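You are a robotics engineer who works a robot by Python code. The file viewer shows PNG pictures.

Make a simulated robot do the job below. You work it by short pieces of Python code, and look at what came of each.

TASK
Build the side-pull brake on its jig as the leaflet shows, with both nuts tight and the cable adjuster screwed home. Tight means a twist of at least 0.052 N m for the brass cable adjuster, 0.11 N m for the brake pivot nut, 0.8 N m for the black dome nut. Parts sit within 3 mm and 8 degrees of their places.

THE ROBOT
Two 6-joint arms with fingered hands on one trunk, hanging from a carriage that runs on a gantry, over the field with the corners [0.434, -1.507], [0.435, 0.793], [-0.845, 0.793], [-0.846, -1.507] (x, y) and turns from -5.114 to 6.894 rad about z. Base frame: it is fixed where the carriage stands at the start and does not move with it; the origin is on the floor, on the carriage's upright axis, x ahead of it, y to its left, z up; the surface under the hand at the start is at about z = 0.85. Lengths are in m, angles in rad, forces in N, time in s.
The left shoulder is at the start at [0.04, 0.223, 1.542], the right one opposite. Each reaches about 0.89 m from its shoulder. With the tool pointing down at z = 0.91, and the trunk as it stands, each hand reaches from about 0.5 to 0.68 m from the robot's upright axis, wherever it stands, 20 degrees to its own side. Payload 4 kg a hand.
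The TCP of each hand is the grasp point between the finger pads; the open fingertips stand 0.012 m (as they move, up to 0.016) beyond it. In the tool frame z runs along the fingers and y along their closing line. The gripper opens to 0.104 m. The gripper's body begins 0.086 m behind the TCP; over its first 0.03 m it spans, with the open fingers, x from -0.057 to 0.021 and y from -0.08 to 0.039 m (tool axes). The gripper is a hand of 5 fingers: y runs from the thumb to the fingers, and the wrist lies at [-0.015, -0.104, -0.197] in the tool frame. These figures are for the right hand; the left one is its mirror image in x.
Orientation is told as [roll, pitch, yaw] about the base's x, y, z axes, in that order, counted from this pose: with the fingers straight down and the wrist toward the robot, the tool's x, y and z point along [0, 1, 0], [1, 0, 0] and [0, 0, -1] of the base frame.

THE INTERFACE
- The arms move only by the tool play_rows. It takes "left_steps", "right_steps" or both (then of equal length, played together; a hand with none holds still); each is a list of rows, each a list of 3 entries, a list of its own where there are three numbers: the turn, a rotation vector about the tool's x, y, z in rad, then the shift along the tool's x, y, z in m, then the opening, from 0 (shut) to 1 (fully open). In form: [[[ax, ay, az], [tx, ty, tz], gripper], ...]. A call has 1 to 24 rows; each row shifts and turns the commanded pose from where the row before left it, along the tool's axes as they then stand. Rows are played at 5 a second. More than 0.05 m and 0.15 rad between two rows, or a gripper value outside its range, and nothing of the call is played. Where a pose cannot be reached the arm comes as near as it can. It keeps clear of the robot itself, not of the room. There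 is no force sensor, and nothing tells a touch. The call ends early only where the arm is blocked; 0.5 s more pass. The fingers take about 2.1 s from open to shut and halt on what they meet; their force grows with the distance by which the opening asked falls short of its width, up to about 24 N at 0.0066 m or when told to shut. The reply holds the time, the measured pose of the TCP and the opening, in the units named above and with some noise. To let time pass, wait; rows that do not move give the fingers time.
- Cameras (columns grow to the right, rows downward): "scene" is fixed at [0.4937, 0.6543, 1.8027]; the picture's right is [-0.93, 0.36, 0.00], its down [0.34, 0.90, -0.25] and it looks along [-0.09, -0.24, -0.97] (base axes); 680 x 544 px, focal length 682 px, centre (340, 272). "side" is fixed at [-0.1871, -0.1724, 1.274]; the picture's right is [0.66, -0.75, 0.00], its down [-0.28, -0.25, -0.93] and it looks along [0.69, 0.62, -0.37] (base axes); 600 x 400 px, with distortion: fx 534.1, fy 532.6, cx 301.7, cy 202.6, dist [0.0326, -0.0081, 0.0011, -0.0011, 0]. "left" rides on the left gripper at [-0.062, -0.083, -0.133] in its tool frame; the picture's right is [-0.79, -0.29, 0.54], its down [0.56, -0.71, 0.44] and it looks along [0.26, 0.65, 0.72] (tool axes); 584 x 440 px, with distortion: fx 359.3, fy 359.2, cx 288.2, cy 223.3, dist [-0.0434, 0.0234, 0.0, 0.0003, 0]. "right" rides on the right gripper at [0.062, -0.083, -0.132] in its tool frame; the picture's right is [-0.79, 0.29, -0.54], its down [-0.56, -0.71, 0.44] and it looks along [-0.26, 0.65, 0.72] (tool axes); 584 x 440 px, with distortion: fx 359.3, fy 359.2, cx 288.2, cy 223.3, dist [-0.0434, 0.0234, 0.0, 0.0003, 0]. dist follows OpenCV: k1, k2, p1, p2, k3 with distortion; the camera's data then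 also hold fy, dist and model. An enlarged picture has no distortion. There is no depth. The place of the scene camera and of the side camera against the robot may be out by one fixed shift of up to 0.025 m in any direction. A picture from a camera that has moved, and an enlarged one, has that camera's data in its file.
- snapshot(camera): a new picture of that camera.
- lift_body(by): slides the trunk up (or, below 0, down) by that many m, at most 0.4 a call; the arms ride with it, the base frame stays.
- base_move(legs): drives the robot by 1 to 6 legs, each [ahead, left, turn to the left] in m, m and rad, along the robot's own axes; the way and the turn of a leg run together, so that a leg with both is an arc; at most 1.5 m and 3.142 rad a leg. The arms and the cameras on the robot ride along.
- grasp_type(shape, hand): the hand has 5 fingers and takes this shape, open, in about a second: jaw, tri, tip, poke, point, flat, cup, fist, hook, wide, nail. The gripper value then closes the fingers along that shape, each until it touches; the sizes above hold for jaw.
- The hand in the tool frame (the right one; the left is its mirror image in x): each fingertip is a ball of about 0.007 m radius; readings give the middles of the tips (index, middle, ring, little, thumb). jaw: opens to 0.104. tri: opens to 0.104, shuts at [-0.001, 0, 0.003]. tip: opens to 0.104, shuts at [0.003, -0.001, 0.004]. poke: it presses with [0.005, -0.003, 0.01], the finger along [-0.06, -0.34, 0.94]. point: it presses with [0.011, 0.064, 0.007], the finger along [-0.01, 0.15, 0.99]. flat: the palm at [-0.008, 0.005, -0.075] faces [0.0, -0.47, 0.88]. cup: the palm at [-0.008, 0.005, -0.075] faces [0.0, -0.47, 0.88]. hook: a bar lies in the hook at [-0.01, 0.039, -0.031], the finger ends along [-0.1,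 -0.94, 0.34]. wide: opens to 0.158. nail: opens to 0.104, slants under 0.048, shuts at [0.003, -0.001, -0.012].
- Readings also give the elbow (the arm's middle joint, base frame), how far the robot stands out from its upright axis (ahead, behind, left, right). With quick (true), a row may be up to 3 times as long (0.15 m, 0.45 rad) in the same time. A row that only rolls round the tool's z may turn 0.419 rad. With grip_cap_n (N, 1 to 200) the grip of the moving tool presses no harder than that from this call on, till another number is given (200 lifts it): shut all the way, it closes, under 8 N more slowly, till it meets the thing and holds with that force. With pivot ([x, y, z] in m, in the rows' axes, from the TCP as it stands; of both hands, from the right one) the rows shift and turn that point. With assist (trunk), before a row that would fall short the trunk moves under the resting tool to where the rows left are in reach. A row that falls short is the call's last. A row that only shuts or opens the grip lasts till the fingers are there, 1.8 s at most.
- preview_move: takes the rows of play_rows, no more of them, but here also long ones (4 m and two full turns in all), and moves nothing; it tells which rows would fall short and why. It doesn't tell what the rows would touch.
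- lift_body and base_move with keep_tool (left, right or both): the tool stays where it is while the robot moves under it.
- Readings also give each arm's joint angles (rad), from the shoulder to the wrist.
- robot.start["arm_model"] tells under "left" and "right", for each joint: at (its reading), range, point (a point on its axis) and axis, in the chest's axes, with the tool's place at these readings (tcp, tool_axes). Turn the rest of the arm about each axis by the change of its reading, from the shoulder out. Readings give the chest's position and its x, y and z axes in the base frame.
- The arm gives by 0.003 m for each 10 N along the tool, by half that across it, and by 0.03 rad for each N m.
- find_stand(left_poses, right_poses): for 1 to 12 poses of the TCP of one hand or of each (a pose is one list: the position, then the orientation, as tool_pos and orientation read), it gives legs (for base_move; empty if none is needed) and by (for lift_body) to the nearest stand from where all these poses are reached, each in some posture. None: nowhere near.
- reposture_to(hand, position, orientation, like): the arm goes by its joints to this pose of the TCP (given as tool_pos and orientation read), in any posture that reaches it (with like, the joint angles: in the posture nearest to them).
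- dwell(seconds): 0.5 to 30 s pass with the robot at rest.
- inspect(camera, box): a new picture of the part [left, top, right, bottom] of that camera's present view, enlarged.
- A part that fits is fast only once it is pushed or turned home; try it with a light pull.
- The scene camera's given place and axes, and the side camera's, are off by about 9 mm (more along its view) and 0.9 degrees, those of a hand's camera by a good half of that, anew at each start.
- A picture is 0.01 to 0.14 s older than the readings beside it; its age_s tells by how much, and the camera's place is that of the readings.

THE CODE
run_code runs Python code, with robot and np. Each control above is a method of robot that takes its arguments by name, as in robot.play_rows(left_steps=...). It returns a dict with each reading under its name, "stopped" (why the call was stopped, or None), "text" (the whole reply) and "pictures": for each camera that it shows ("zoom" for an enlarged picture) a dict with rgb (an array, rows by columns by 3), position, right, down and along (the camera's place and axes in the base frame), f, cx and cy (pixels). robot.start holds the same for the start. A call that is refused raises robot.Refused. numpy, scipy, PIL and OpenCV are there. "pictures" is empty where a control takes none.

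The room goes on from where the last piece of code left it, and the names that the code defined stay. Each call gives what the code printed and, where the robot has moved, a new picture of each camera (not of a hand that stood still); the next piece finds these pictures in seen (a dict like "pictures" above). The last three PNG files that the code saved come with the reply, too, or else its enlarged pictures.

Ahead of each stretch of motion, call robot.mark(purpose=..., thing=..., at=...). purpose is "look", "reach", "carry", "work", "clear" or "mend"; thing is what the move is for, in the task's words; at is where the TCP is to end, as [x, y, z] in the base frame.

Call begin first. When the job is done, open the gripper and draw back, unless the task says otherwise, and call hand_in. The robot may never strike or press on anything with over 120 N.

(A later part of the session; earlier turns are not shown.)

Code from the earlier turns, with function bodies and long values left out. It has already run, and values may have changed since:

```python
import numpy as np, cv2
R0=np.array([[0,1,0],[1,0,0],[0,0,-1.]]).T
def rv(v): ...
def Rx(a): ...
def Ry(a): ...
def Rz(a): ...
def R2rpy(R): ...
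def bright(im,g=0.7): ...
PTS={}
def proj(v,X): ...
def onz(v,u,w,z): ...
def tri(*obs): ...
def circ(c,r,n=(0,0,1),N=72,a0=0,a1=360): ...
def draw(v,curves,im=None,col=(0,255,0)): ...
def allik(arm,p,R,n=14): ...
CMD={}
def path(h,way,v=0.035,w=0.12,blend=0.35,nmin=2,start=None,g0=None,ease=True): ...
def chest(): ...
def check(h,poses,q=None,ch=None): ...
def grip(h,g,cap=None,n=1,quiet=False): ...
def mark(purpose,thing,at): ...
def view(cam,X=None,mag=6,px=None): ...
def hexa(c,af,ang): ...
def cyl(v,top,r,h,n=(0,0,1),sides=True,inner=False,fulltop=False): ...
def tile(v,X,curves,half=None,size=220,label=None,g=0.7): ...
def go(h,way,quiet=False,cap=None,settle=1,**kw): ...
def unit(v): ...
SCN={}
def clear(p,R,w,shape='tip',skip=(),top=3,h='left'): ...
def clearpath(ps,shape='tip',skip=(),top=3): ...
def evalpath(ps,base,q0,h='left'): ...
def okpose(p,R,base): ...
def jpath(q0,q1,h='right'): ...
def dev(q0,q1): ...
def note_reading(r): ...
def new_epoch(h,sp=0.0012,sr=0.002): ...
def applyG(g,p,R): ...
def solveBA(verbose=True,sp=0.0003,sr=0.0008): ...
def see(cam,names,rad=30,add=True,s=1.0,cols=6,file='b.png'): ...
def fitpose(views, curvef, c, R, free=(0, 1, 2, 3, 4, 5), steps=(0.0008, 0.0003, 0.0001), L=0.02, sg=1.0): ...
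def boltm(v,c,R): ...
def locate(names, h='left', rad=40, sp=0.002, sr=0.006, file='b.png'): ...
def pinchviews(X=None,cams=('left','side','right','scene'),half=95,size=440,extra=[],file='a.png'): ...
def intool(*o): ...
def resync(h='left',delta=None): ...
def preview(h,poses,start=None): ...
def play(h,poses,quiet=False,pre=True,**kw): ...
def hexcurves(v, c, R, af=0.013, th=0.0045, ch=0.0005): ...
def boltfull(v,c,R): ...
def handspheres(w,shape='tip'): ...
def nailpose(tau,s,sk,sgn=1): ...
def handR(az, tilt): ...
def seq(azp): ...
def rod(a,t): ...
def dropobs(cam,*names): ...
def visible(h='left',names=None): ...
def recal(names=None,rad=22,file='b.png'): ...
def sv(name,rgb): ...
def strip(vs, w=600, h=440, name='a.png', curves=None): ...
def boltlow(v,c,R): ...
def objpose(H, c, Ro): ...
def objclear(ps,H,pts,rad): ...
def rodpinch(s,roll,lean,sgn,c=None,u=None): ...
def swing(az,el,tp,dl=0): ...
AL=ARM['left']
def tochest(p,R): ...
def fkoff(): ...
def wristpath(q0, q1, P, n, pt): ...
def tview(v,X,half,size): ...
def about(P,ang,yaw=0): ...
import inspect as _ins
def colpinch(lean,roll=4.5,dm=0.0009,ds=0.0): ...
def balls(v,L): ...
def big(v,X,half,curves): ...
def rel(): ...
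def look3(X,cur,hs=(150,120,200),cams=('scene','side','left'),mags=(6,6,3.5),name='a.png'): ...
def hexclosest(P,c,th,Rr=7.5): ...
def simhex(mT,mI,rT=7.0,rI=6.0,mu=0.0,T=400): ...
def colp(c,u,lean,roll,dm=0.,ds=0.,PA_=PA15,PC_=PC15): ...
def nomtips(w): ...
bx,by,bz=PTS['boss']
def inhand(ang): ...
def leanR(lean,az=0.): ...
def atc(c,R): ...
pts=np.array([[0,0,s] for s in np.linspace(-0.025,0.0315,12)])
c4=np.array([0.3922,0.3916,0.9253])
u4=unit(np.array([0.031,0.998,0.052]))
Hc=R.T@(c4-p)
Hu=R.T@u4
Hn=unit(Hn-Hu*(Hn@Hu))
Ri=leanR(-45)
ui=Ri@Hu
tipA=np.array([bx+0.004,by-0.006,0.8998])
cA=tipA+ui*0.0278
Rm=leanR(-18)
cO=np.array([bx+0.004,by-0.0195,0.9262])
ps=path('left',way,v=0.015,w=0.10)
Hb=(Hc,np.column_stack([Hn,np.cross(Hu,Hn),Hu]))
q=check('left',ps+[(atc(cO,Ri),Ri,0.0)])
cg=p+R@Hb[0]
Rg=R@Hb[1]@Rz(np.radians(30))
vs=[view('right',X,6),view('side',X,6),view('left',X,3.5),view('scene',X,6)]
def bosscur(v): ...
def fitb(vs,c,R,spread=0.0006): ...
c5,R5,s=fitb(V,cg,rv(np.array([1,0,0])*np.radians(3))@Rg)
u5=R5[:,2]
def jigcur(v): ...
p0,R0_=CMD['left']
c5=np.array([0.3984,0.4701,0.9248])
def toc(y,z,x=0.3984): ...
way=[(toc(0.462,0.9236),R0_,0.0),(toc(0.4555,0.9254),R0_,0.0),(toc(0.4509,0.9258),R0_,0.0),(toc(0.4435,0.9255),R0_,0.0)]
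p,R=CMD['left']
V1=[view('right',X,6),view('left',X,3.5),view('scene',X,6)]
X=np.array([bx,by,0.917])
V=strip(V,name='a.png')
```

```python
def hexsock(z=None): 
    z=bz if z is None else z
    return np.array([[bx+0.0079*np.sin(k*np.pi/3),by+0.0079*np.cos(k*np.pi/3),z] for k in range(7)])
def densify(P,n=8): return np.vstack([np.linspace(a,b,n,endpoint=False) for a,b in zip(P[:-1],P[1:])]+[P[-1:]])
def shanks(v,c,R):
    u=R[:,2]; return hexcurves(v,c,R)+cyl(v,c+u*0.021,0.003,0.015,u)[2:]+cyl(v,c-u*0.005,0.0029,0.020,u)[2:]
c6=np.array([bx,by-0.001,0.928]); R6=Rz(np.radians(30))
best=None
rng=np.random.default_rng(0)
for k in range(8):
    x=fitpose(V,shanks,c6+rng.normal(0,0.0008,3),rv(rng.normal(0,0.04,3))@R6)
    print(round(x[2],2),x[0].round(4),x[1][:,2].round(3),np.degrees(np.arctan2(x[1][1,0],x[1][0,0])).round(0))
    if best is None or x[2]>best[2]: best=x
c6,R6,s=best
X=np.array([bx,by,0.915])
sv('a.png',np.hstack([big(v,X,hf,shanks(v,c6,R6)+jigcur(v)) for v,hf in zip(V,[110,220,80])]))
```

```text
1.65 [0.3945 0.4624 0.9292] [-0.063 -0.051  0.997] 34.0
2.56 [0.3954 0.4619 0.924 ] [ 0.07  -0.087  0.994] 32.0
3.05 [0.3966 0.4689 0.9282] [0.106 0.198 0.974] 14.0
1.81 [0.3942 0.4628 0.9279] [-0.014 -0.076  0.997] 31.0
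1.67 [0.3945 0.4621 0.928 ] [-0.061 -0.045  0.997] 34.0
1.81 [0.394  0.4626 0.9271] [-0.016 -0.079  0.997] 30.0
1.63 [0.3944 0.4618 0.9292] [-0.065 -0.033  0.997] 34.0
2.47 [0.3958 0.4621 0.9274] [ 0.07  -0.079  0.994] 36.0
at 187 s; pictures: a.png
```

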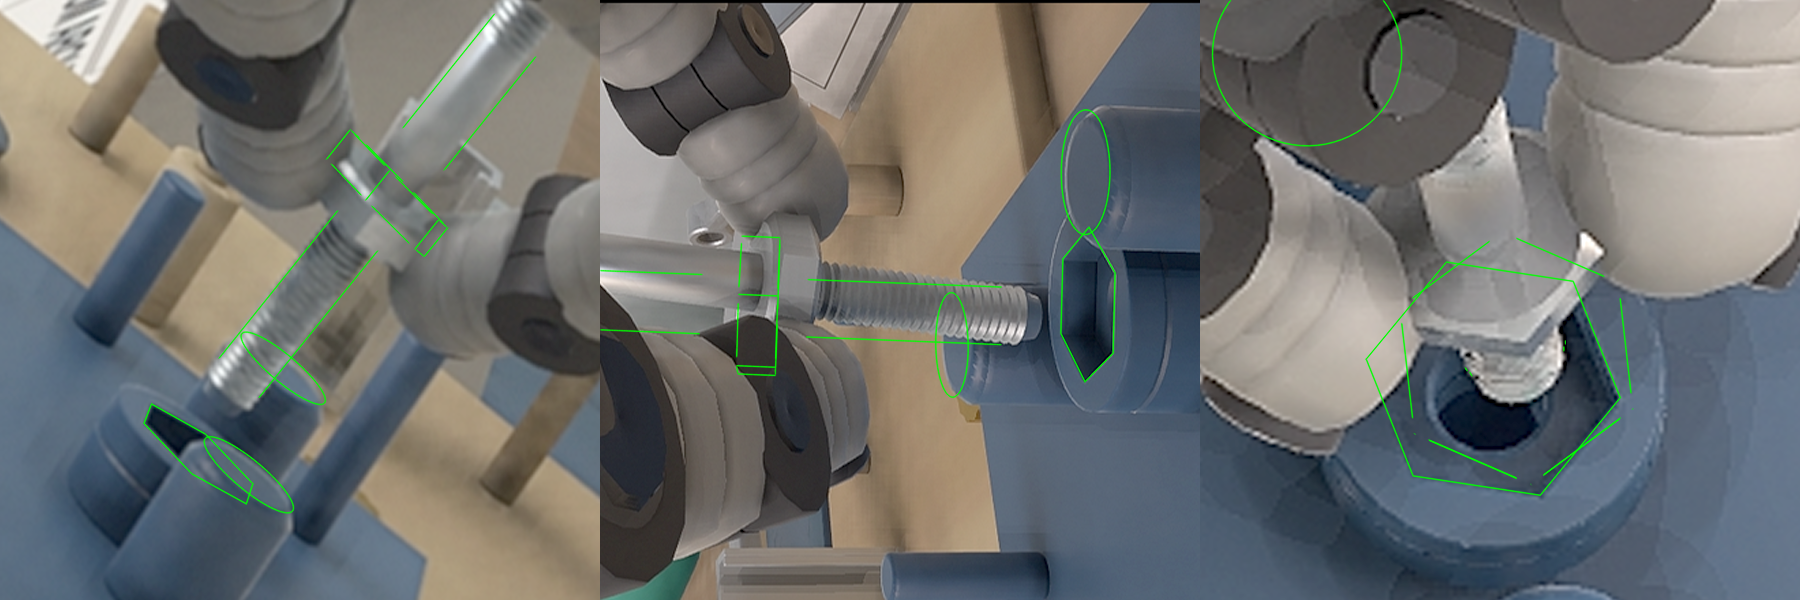

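```python
TV=[tview(v,X,hf,900) for v,hf in zip(V,[110,220,80])]
def ticks(im,step=100):
    import cv2
    im=np.ascontiguousarray(im).copy()
    for x in range(0,im.shape[1],step):
        for y in range(0,im.shape[0],step):
            cv2.drawMarker(im,(x,y),(255,255,0),cv2.MARKER_CROSS,7,1)
    return im
sv('a.png',np.hstack([ticks(bright(t['rgb'])) for t in TV[:2]]))
sv('b.png',ticks(bright(TV[2]['rgb'])))
```

```text
at 187 s; pictures: a.png, b.png
```

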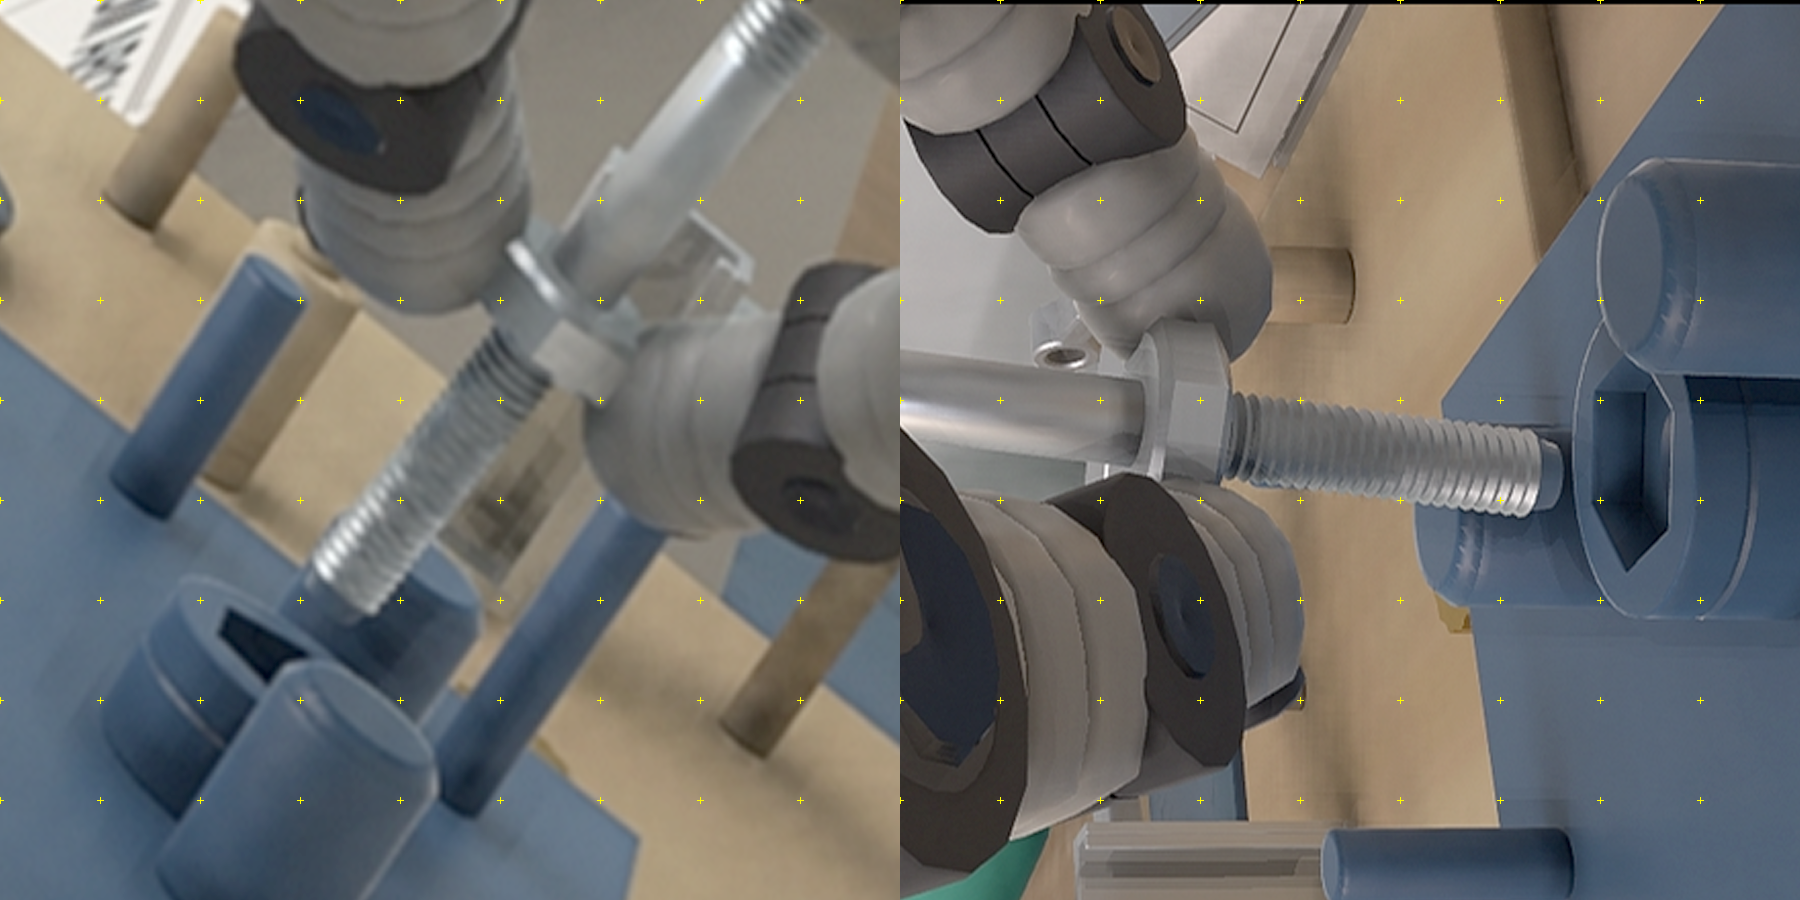

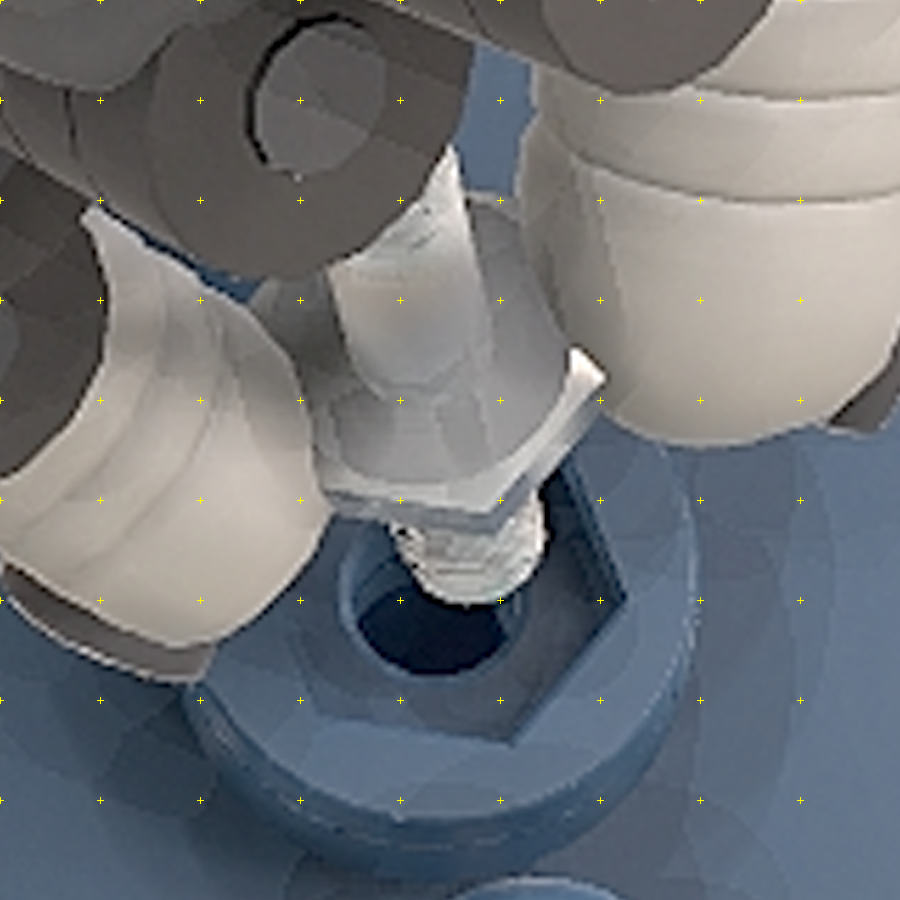

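```python
from scipy.optimize import least_squares
def fitline(obs,c,u):
    # obs: list of (view,[(u,v),...]) points on the axis; returns point near c and direction
    c=np.array(c,float); u=unit(np.array(u,float)); e1=unit(np.cross(u,[0.3,0.9,0.1])); e2=np.cross(u,e1)
    def f(x):
        cc=c+(e1*x[0]+e2*x[1])*1e-3; uu=unit(u+(e1*x[2]+e2*x[3])*0.03); o=[]
        for v,P in obs:
            a=np.ravel(proj(v,cc-uu*0.02))[:2]; b=np.ravel(proj(v,cc+uu*0.02))[:2]; t=unit(b-a); sc=np.linalg.norm(np.ravel(proj(v,cc+0.001*unit(np.cross(uu,cc-campose_pos(v)))))[:2]-np.ravel(proj(v,cc))[:2])
            o+=[((np.array(q)-a)@[-t[1],t[0]])/sc for q in P]
        return o
    r=least_squares(f,np.zeros(4)); x=r.x
    return c+(e1*x[0]+e2*x[1])*1e-3,unit(u+(e1*x[2]+e2*x[3])*0.03),np.round(r.fun,2)
print([k for k in TV[0].keys() if not isinstance(k,tuple)])
def campose_pos(v):
    a=onz(v,100,100,0.9); b=onz(v,100,100,0.8); c=onz(v,500,400,0.9); d=onz(v,500,400,0.8)
    A=np.column_stack([b-a,c-d]); t=np.linalg.lstsq(A,c-a,rcond=None)[0]; return a+(b-a)*t[0]
print([campose_pos(t).round(3) for t in TV])
c7,u7,res=fitline([(TV[0],[(345,589),(521,358),(756,70)]),(TV[1],[(625,473),(343,437),(100,403),(5,390)]),(TV[2],[(470,530),(420,335),(400,247)])],[bx,by,0.9245],[0,0,1])
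print(c7,u7,res)
t7=tri((TV[0],345,589),(TV[1],625,473),(TV[2],470,530)); print('thread start',t7)
print('tip',tri((TV[0],330,604),(TV[1],655,476)))
print('boss',tri((TV[1],731,463),(TV[2],435,572)), PTS['boss'])
for t in TV: print(np.round(proj(t,PTS['boss']),0))
```

```text
['position', 'right', 'down', 'along', 'f', 'cx', 'cy', 'age_s', 'cam', 'pid', 'rgb']
[array([ 0.348, -0.214,  1.084]), array([0.328, 0.306, 0.966]), array([0.493, 0.659, 1.807])]
[0.3955 0.4616 0.9245] [ 0.0698 -0.1025  0.9923] [ 0.17 -0.16  0.26  0.04 -0.07  0.02  0.04  0.02  0.08  0.2 ]
thread start (array([0.3938, 0.4631, 0.9023]), array([0.24, 0.24, 0.08]))
tip (array([0.3937, 0.4636, 0.9003]), array([0.18, 0.18]))
boss (array([0.3947, 0.4626, 0.8947]), array([0.33, 0.33])) [0.3947 0.4624 0.8949]
[298. 680.]
[730. 455.]
[439. 567.]
at 187 s; pictures: none, as the robot has not moved
```

```python
p0,R0_=CMD['left']; tip7=np.array([0.3937,0.4635,0.9003])
ax=np.cross(u7,[0,0,1]); Q=rv(unit(ax)*np.arcsin(np.linalg.norm(ax)))
Rv_=Q@R0_; Htip=R0_.T@(tip7-p0)
def attip(x,y,z): return np.array([x,y,z])-Rv_@Htip
print(np.degrees(R2rpy(Rv_)),clear(attip(bx,by,0.8767),Rv_,0.010,'tip'))
mark('carry','centre bolt',attip(bx,by,0.877))
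r=go('left',[(attip(bx,by,0.897),Rv_,0.0),(attip(bx,by,0.893),Rv_,0.0)],v=0.003,w=0.05,settle=3)
X=np.array([bx,by,0.908])
V=[view('right',X,6),view('left',X,3.5),view('scene',X,6)]
TV=[tview(v,X,hf,600) for v,hf in zip(V,[110,220,80])]
def axiscur(v): return cyl(v,np.array([bx,by,0.945]),0.003,0.054,np.array([0,0,1.]))[2:]+[densify(hexsock())]
sv('a.png',np.hstack([draw(t,axiscur(t),bright(t['rgb'])) for t in TV]))
```

```text
[ 37.2622 -13.6711  11.5524] [(-1.1, 'thumb', 'boss'), (1.4, 'index', 'boss'), (8.1, 'index', 'bigL')]
left84 t 189.3 cmd [0.3951 0.4645 0.924 ] rpy [ 37.  -13.4  11.7] w 0.0101 | read-cmd [ 0.7 -0.4 -1.1] fk-cmd [-0.6 -1.6 -1.1] rot [-6.  3.  2.]
at 189 s; pictures: scene, left, side, a.png
```

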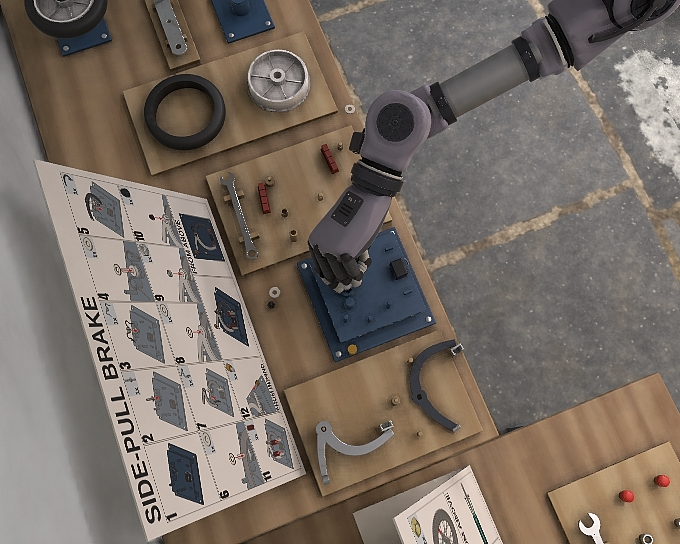

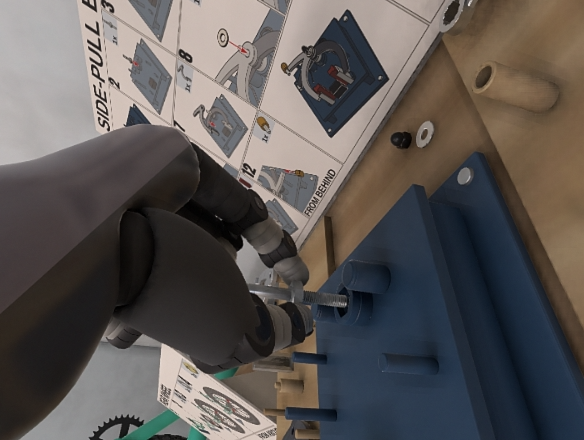

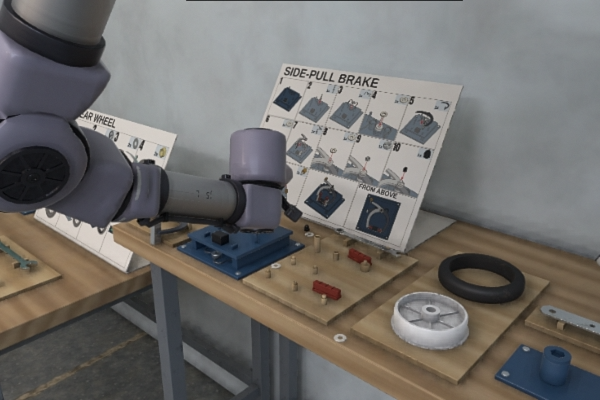

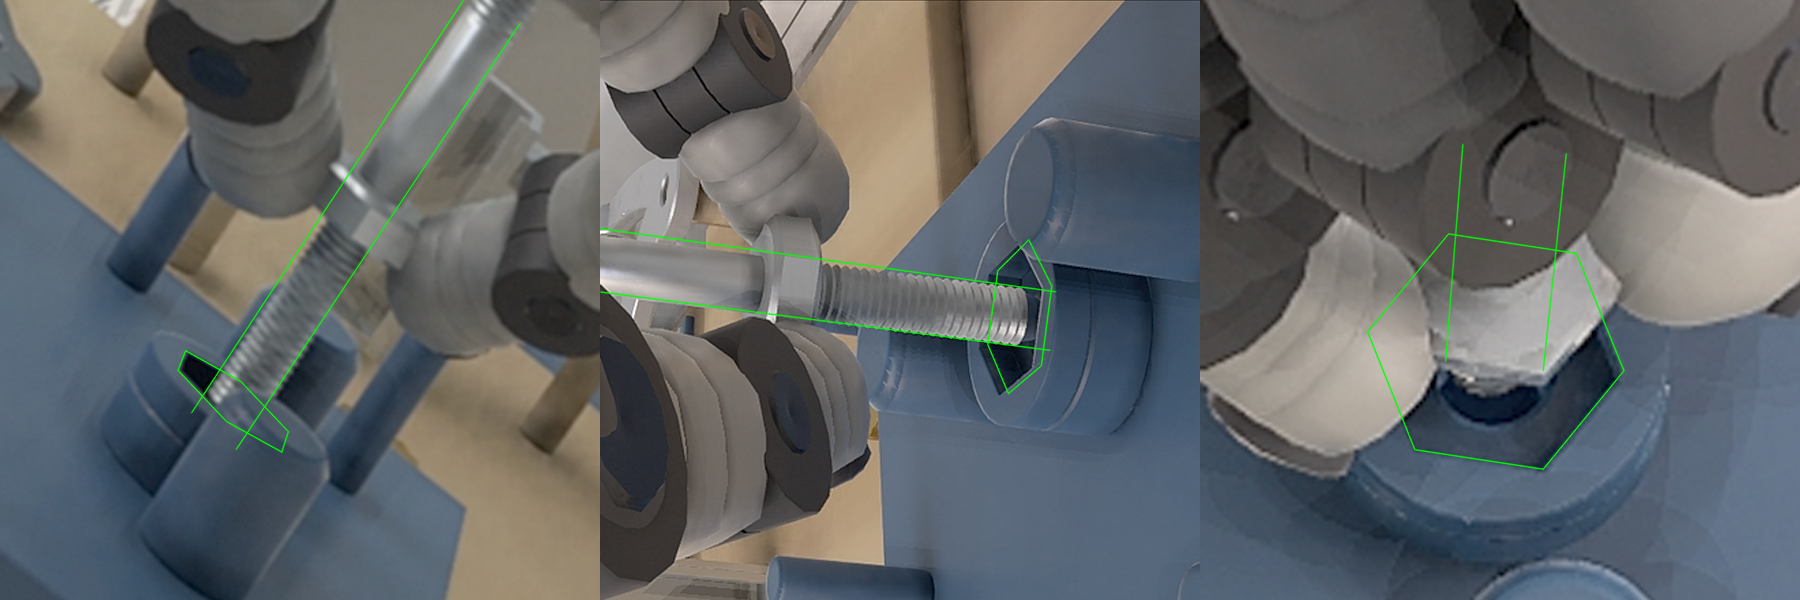

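```python
r=go('left',[(attip(bx-0.0002,by,0.888),Rv_,0.0),(attip(bx-0.0002,by,0.879),Rv_,0.0)],v=0.002,settle=2)
rel()
X=np.array([bx,by,0.903])
V=[view('right',X,6),view('left',X,3.5),view('scene',X,6)]
TV=[tview(v,X,hf,600) for v,hf in zip(V,[110,220,80])]
sv('a.png',np.hstack([draw(t,axiscur(t),bright(t['rgb'])) for t in TV]))
```

```text
left85 t 191.8 cmd [0.3949 0.4645 0.91  ] rpy [ 37.  -13.4  11.7] w 0.0101 | read-cmd [ 0.1 -0.9  0.3] fk-cmd [ 0.  -1.6 -0.2] rot [-6.  3.  2.] 
tips [-0.0058  0.011   0.0046] [ 0.0014 -0.0129  0.0015] dist 0.0252
at 192 s; pictures: scene, left, side, a.png
```

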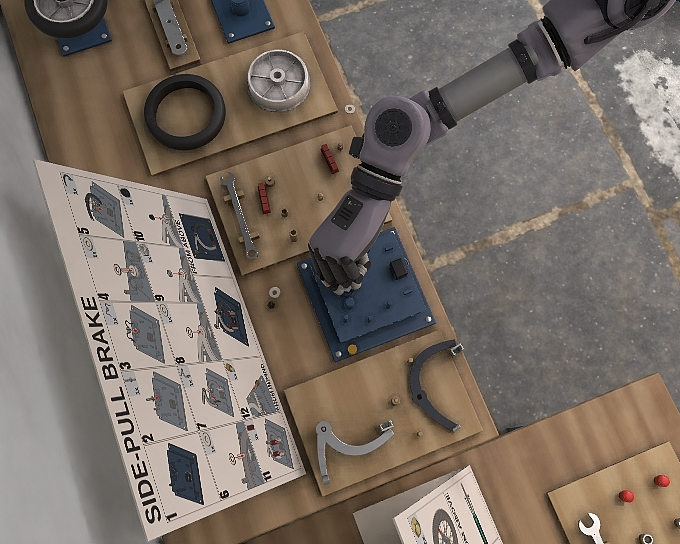

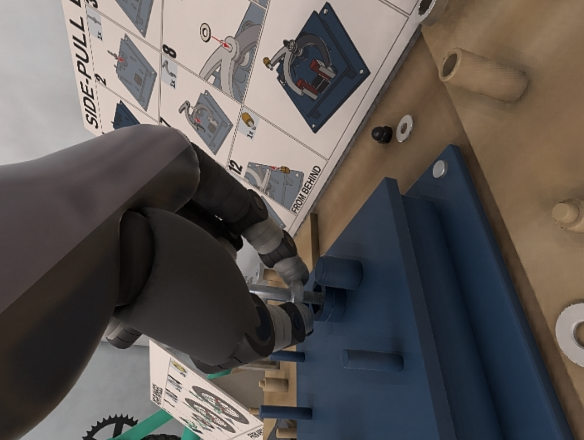

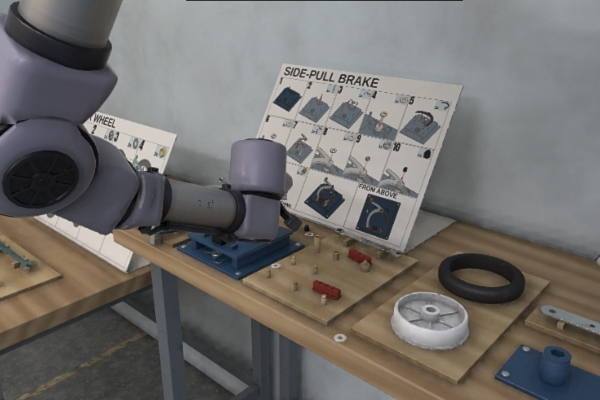

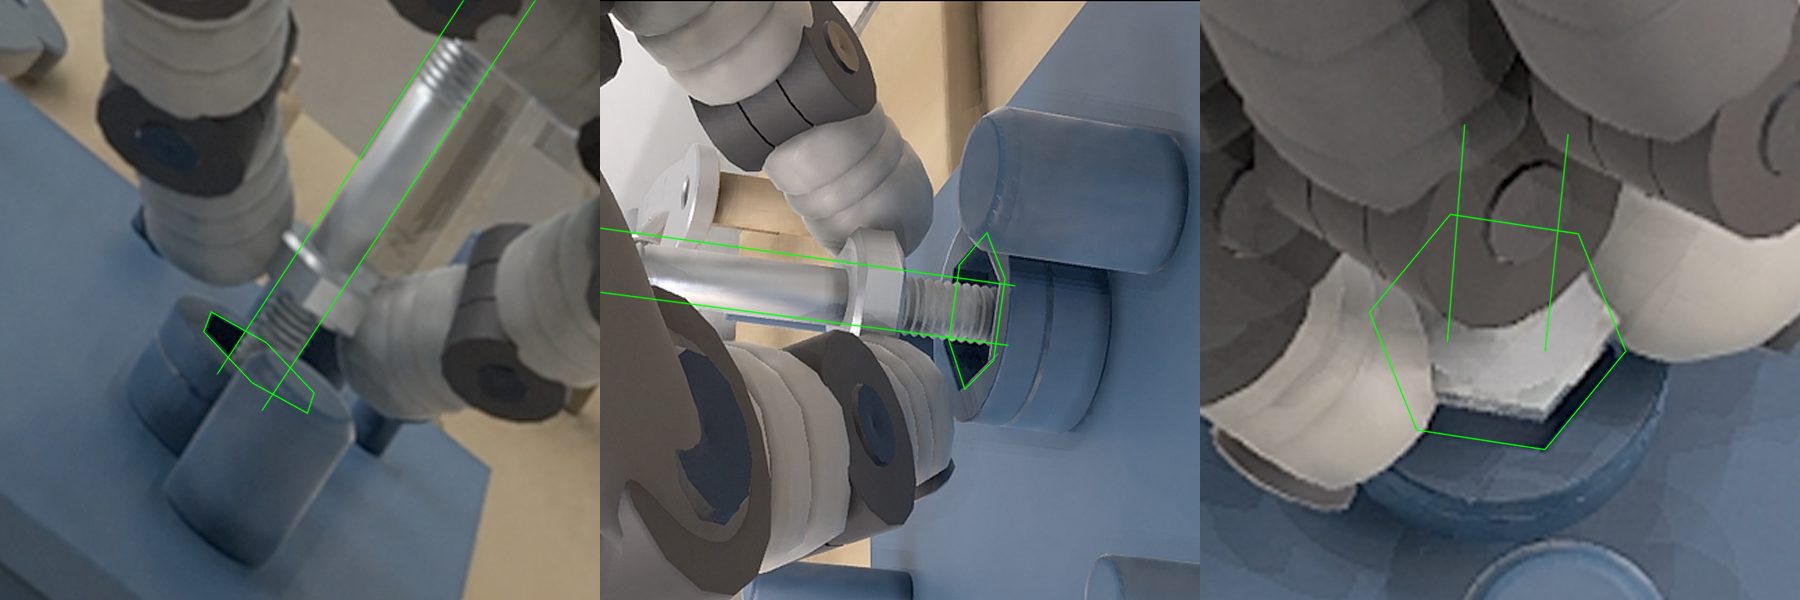

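```python
r=go('left',[(attip(bx-0.0002,by,0.8775),Rv_,0.0)],v=0.002,settle=1,quiet=True)
mark('clear','centre bolt',CMD['left'][0])
r=grip('left',0.27,cap=6,n=2)
V=[view('right',X,6),view('left',X,3.5),view('scene',X,6)]
TV=[tview(v,X,hf,600) for v,hf in zip(V,[110,220,80])]
sv('a.png',np.hstack([bright(t['rgb']) for t in TV]))
```

```text
left87 t 194.4 cmd [0.3949 0.4645 0.9085] rpy [ 37.  -13.4  11.7] w 0.0283 | read-cmd [-1.4 -1.8 -0. ] fk-cmd [-0.4 -1.1  0.2] rot [-6.  3.  2.]
at 194 s; pictures: scene, left, side, a.png
```

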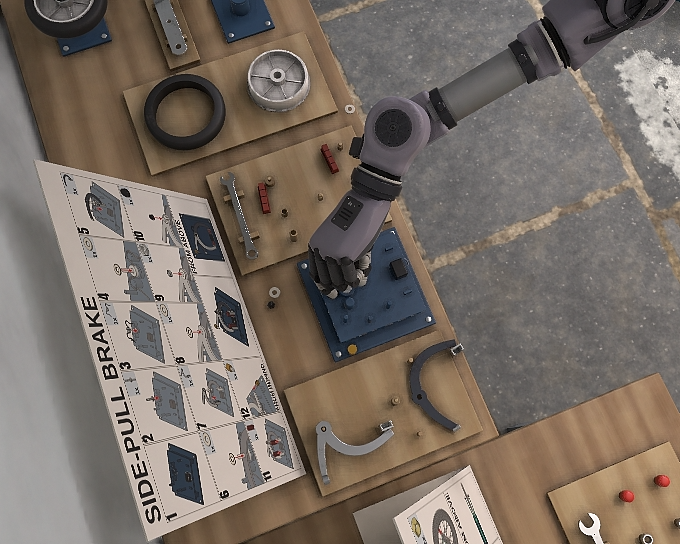

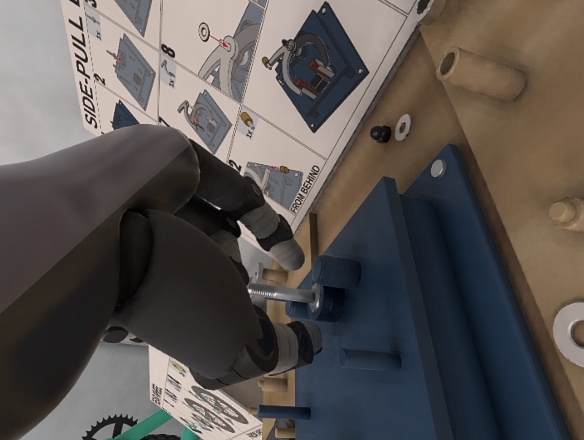

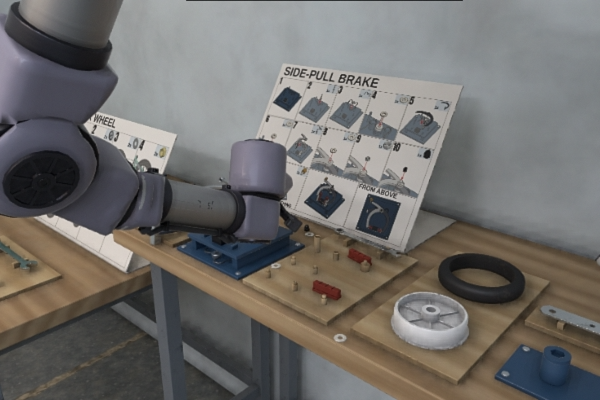

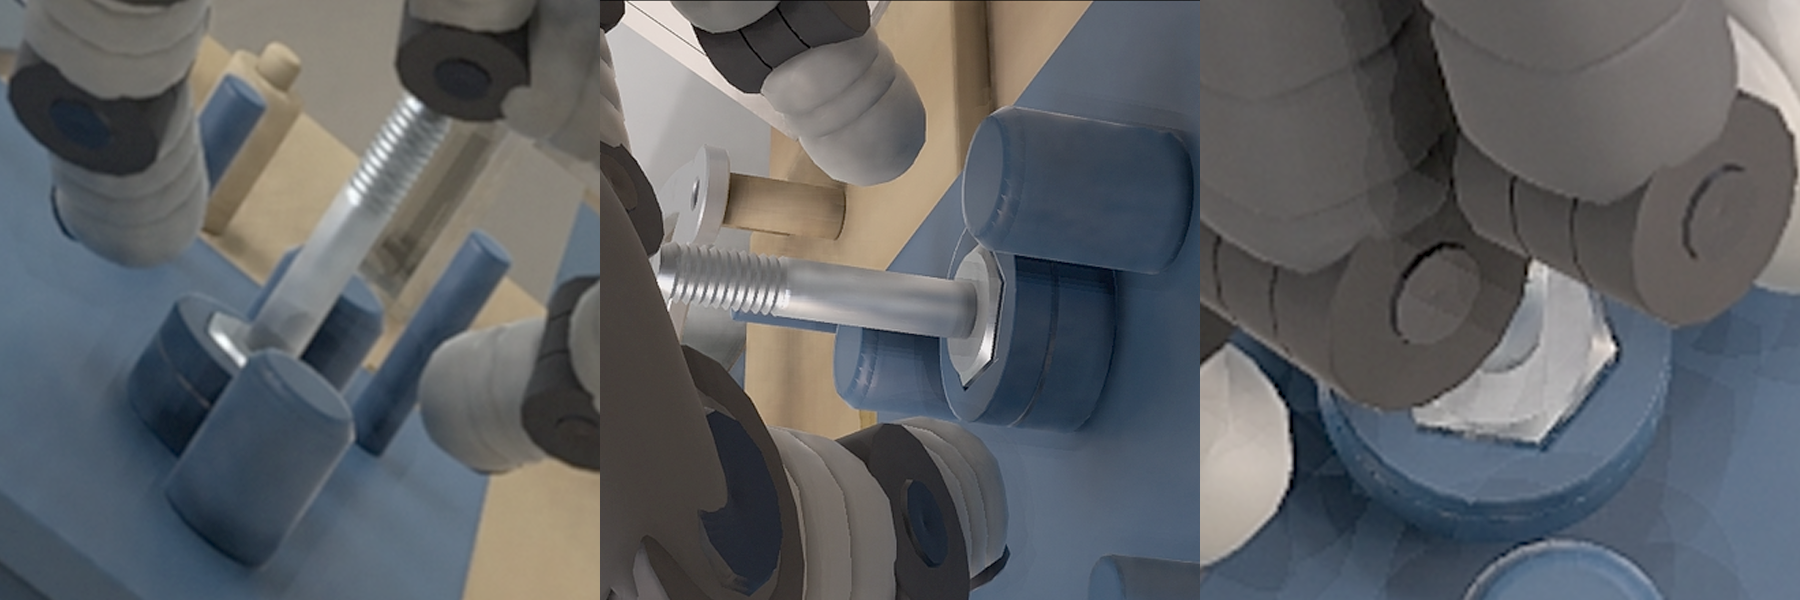

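```python
SCN['bolt']=('cyl',bx,by,0.003,0.9272)
Xs=np.array([0.305,0.468,0.862])
VS=[view('side',Xs,6),view('scene',Xs,6),view('right',Xs,6)]
VS=strip(VS,name='a.png')
t=tview(VS[0],Xs,150,900); sv('b.png',bright(t['rgb'],0.55) if 'g' in _ins.signature(bright).parameters else bright(t['rgb']))
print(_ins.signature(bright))
```

```text
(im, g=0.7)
at 194 s; pictures: a.png, b.png
```

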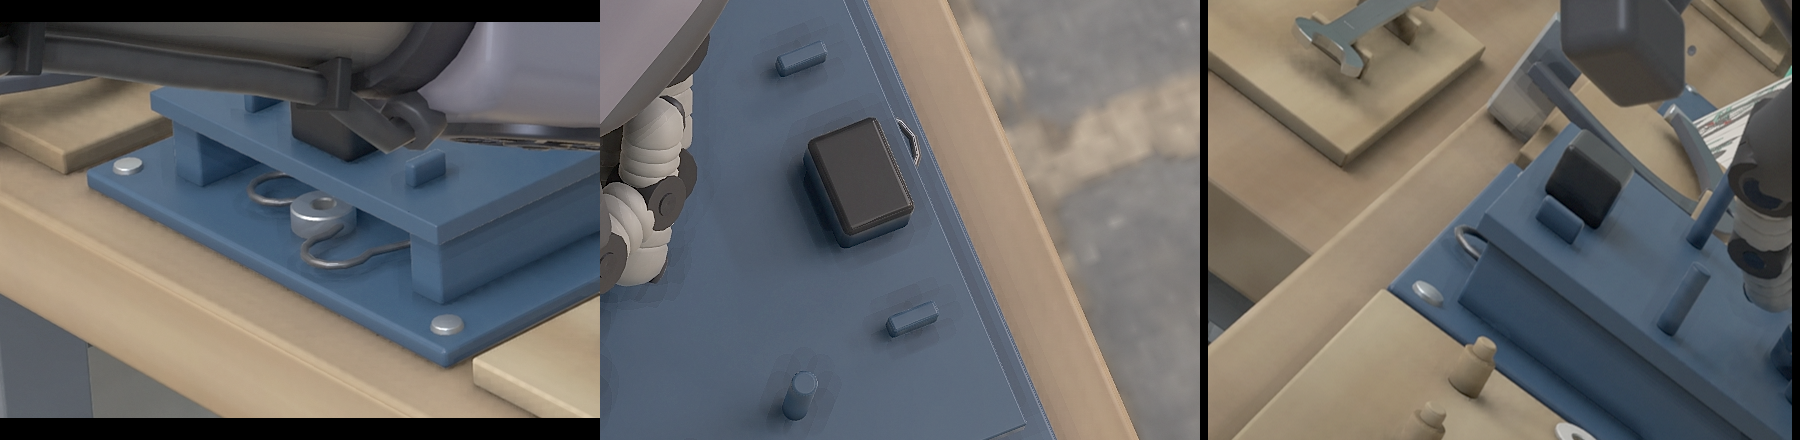

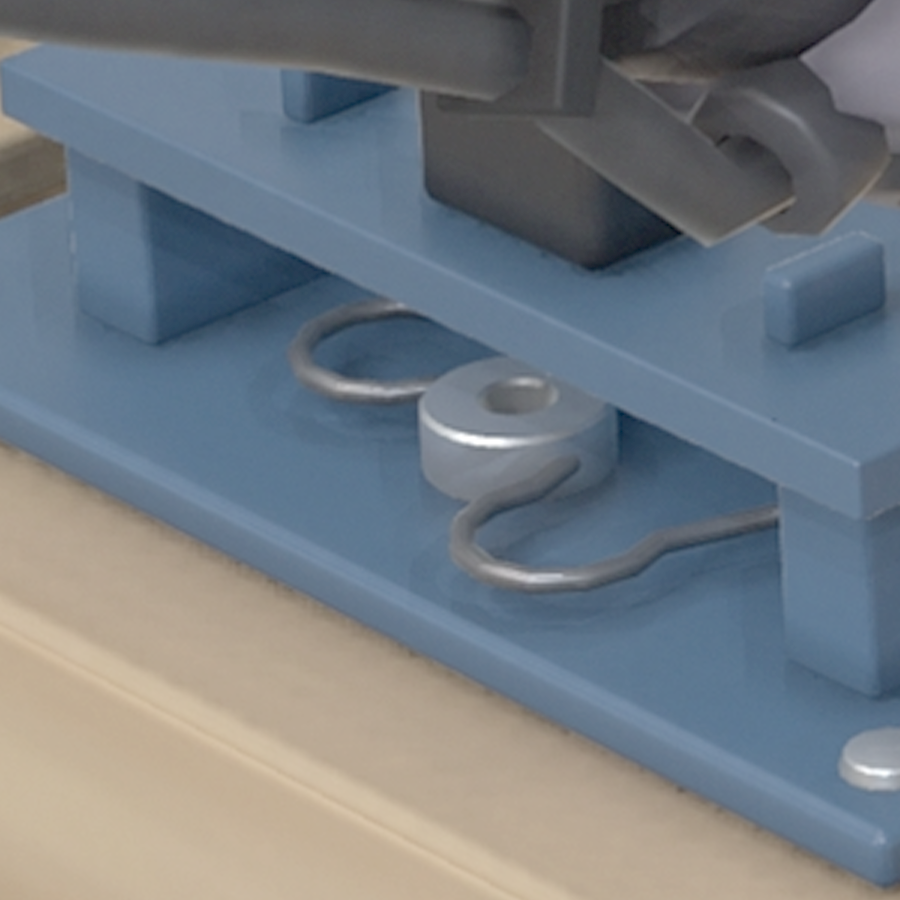

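```python
hub=onz(t,520,397,0.8635); print('hub',hub.round(4), np.linalg.norm(onz(t,420,410,0.8635)-onz(t,618,405,0.8635)))
wireR=[(570,465),(520,492),(478,512),(458,543),(485,570),(535,581),(600,571),(655,543),(715,528),(775,516)]
wireL=[(430,388),(380,393),(330,384),(298,358),(320,325),(365,308),(400,303)]
for zz in (0.860,):
    WR=np.array([onz(t,a,b,zz) for a,b in wireR]); WL=np.array([onz(t,a,b,zz) for a,b in wireL])
    print(((WR-hub)[:,:2]*1e3).round(1).tolist()); print(((WL-hub)[:,:2]*1e3).round(1).tolist())
print('apex from scene',onz(VS[1],914-600,142,0.860).round(4), 'apex side',onz(t,458,543,0.86).round(4))
print('deck corner',onz(t,858,462,0.884).round(4),onz(t,858,517,0.878).round(4),'rail foot',onz(t,877,697,0.8565).round(4),onz(t,787,660,0.8565).round(4),onz(t,157,343,0.8565).round(4),'base corner',onz(t,880,845,0.8565).round(4))
print('table edge',onz(t,0,590,0.851).round(4),onz(t,540,895,0.851).round(4))
a=robot.inspect(camera='scene',box=[130,370,190,430])['pictures']['zoom']['rgb']
b=robot.inspect(camera='scene',box=[100,360,160,420])['pictures']['zoom']['rgb']
print(a.shape)
sv('a.png',np.hstack([np.rot90(b,-1),np.rot90(a,-1)]))
```

```text
hub [0.3144 0.4692 0.8635] 0.018100651440535586
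[[-1.4, -8.5], [-8.0, -9.3], [-13.1, -9.5], [-18.2, -12.9], [-19.9, -18.7], [-18.2, -23.6], [-13.0, -26.4], [-6.2, -26.0], [-0.6, -27.8], [4.6, -30.0]]
[[-0.1, 13.1], [-3.9, 15.7], [-5.9, 20.6], [-4.5, 27.1], [1.3, 31.0], [6.4, 30.7], [9.3, 29.1]]
apex from scene [0.2944 0.4511 0.86  ] apex side [0.2962 0.4563 0.86  ]
deck corner [0.3007 0.4061 0.884 ] [0.3014 0.4072 0.878 ] rail foot [0.3066 0.4118 0.8565] [0.3058 0.4228 0.8565] [0.3071 0.5143 0.8565] base corner [0.2893 0.392  0.8565]
table edge [0.2727 0.4937 0.851 ] [0.2701 0.4145 0.851 ]
(544, 680, 3)
at 194 s; pictures: a.png
```

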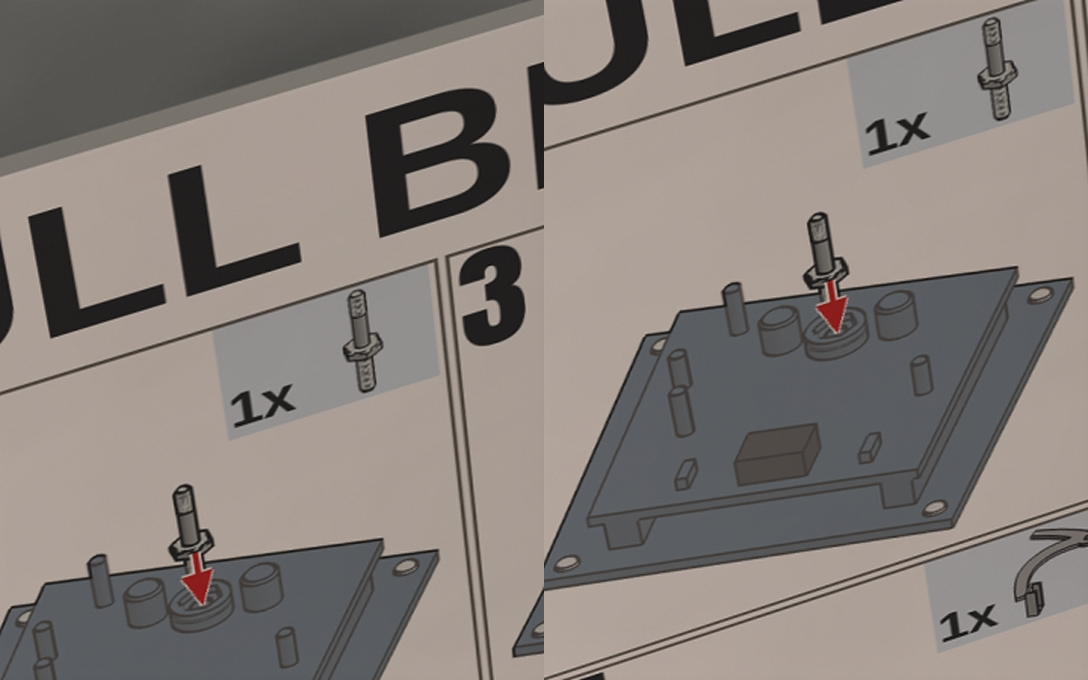

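```python
ims=[]
for box in ([103,300,173,370],[100,240,160,300],[78,168,138,243]):
    ims.append(np.rot90(robot.inspect(camera='scene',box=box)['pictures']['zoom']['rgb'],-1))
sv('a.png',np.hstack([bright(i) for i in ims]))
```

```text
at 194 s; pictures: a.png
```

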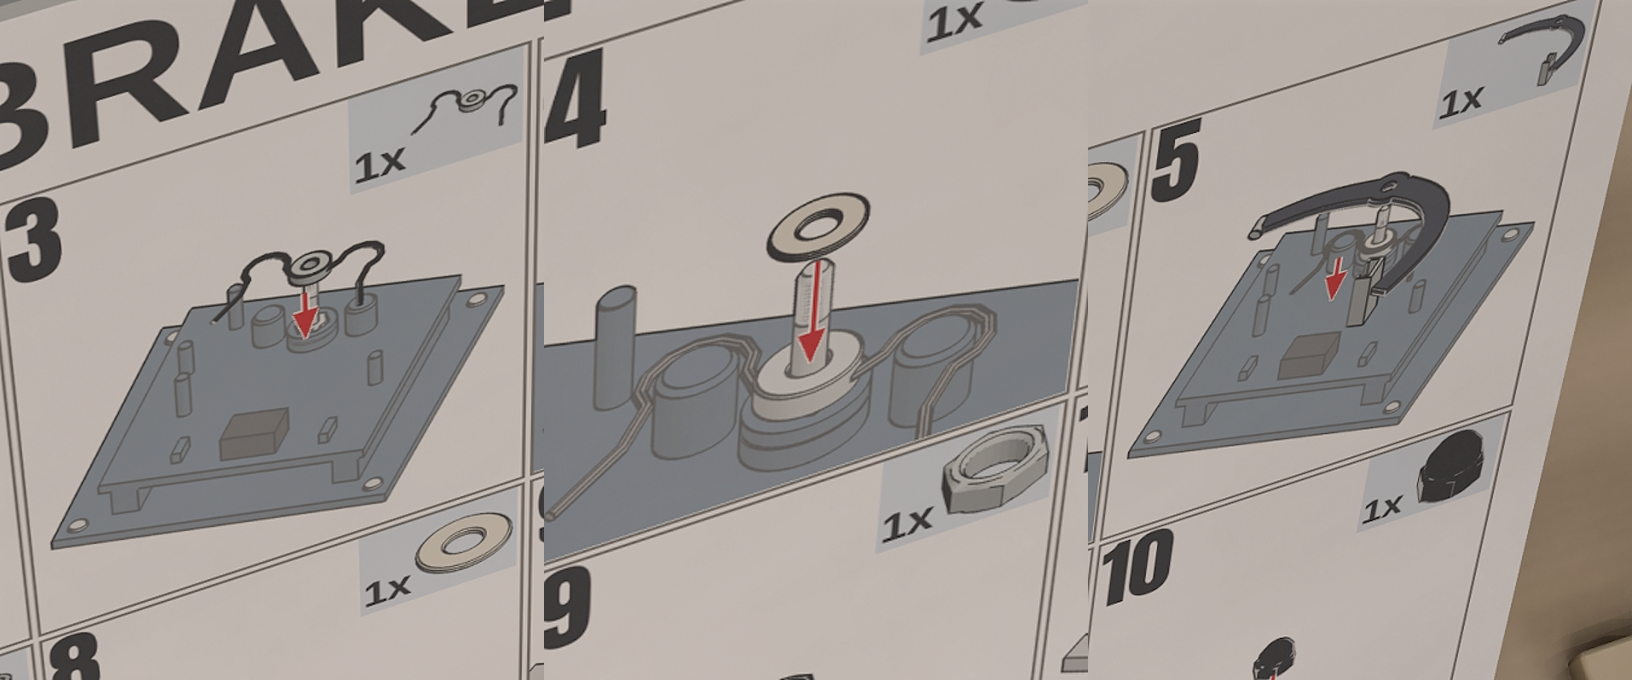

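```python
print([ (j['range']) for j in robot.start['arm_model']['left']['joints']] if 'joints' in robot.start['arm_model']['left'] else robot.start['arm_model']['left'].keys())
print(chest())
IO=np.array([-0.011,0.058,0.003])
def pitchR(pitch,az=0.,roll=0.):
    return Rz(np.radians(az))@Ry(np.radians(-pitch))@Rx(np.radians(roll))@R0
Rh=pitchR(44); print(Rh.round(2))
ph=np.array([0.304,0.451,0.8645])-Rh@IO
Rp1=leanR(25,90); Rp2=Rz(np.radians(-100))@Rp1
Hhub=np.array([-0.003,0,0.0037])
poses={'hook':(ph,Rh),'hookfar':(ph+[-0.05,0.015,0.01],Rh),'pinch':(np.array([0.296,0.468,0.865]),Rp1),'out':(np.array([0.25,0.468,0.87]),Rp1),'place':(np.array([bx,by,0.905]),Rp2)}
for k,(p,R) in poses.items(): print(k,np.degrees(R2rpy(R)).round(0),[np.round(q,2).tolist() for q in allik(AL,*tochest(p,R))])
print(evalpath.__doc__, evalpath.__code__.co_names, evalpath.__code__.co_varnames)
```

```text
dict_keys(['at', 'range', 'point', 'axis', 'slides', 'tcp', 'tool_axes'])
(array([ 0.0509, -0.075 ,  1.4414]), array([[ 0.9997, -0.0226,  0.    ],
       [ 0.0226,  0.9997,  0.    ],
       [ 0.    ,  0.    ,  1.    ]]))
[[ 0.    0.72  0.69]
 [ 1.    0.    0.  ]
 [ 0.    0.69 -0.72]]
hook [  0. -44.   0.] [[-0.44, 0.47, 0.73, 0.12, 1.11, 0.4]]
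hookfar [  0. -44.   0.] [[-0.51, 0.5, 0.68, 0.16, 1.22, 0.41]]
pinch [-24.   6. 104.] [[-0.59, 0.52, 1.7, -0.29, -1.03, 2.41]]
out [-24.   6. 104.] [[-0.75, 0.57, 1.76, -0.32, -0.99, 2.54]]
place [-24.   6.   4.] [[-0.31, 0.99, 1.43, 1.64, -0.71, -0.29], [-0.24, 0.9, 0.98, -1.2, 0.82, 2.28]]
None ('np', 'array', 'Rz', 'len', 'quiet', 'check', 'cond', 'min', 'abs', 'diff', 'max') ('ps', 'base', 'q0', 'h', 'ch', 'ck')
at 194 s; pictures: none, as the robot has not moved
```

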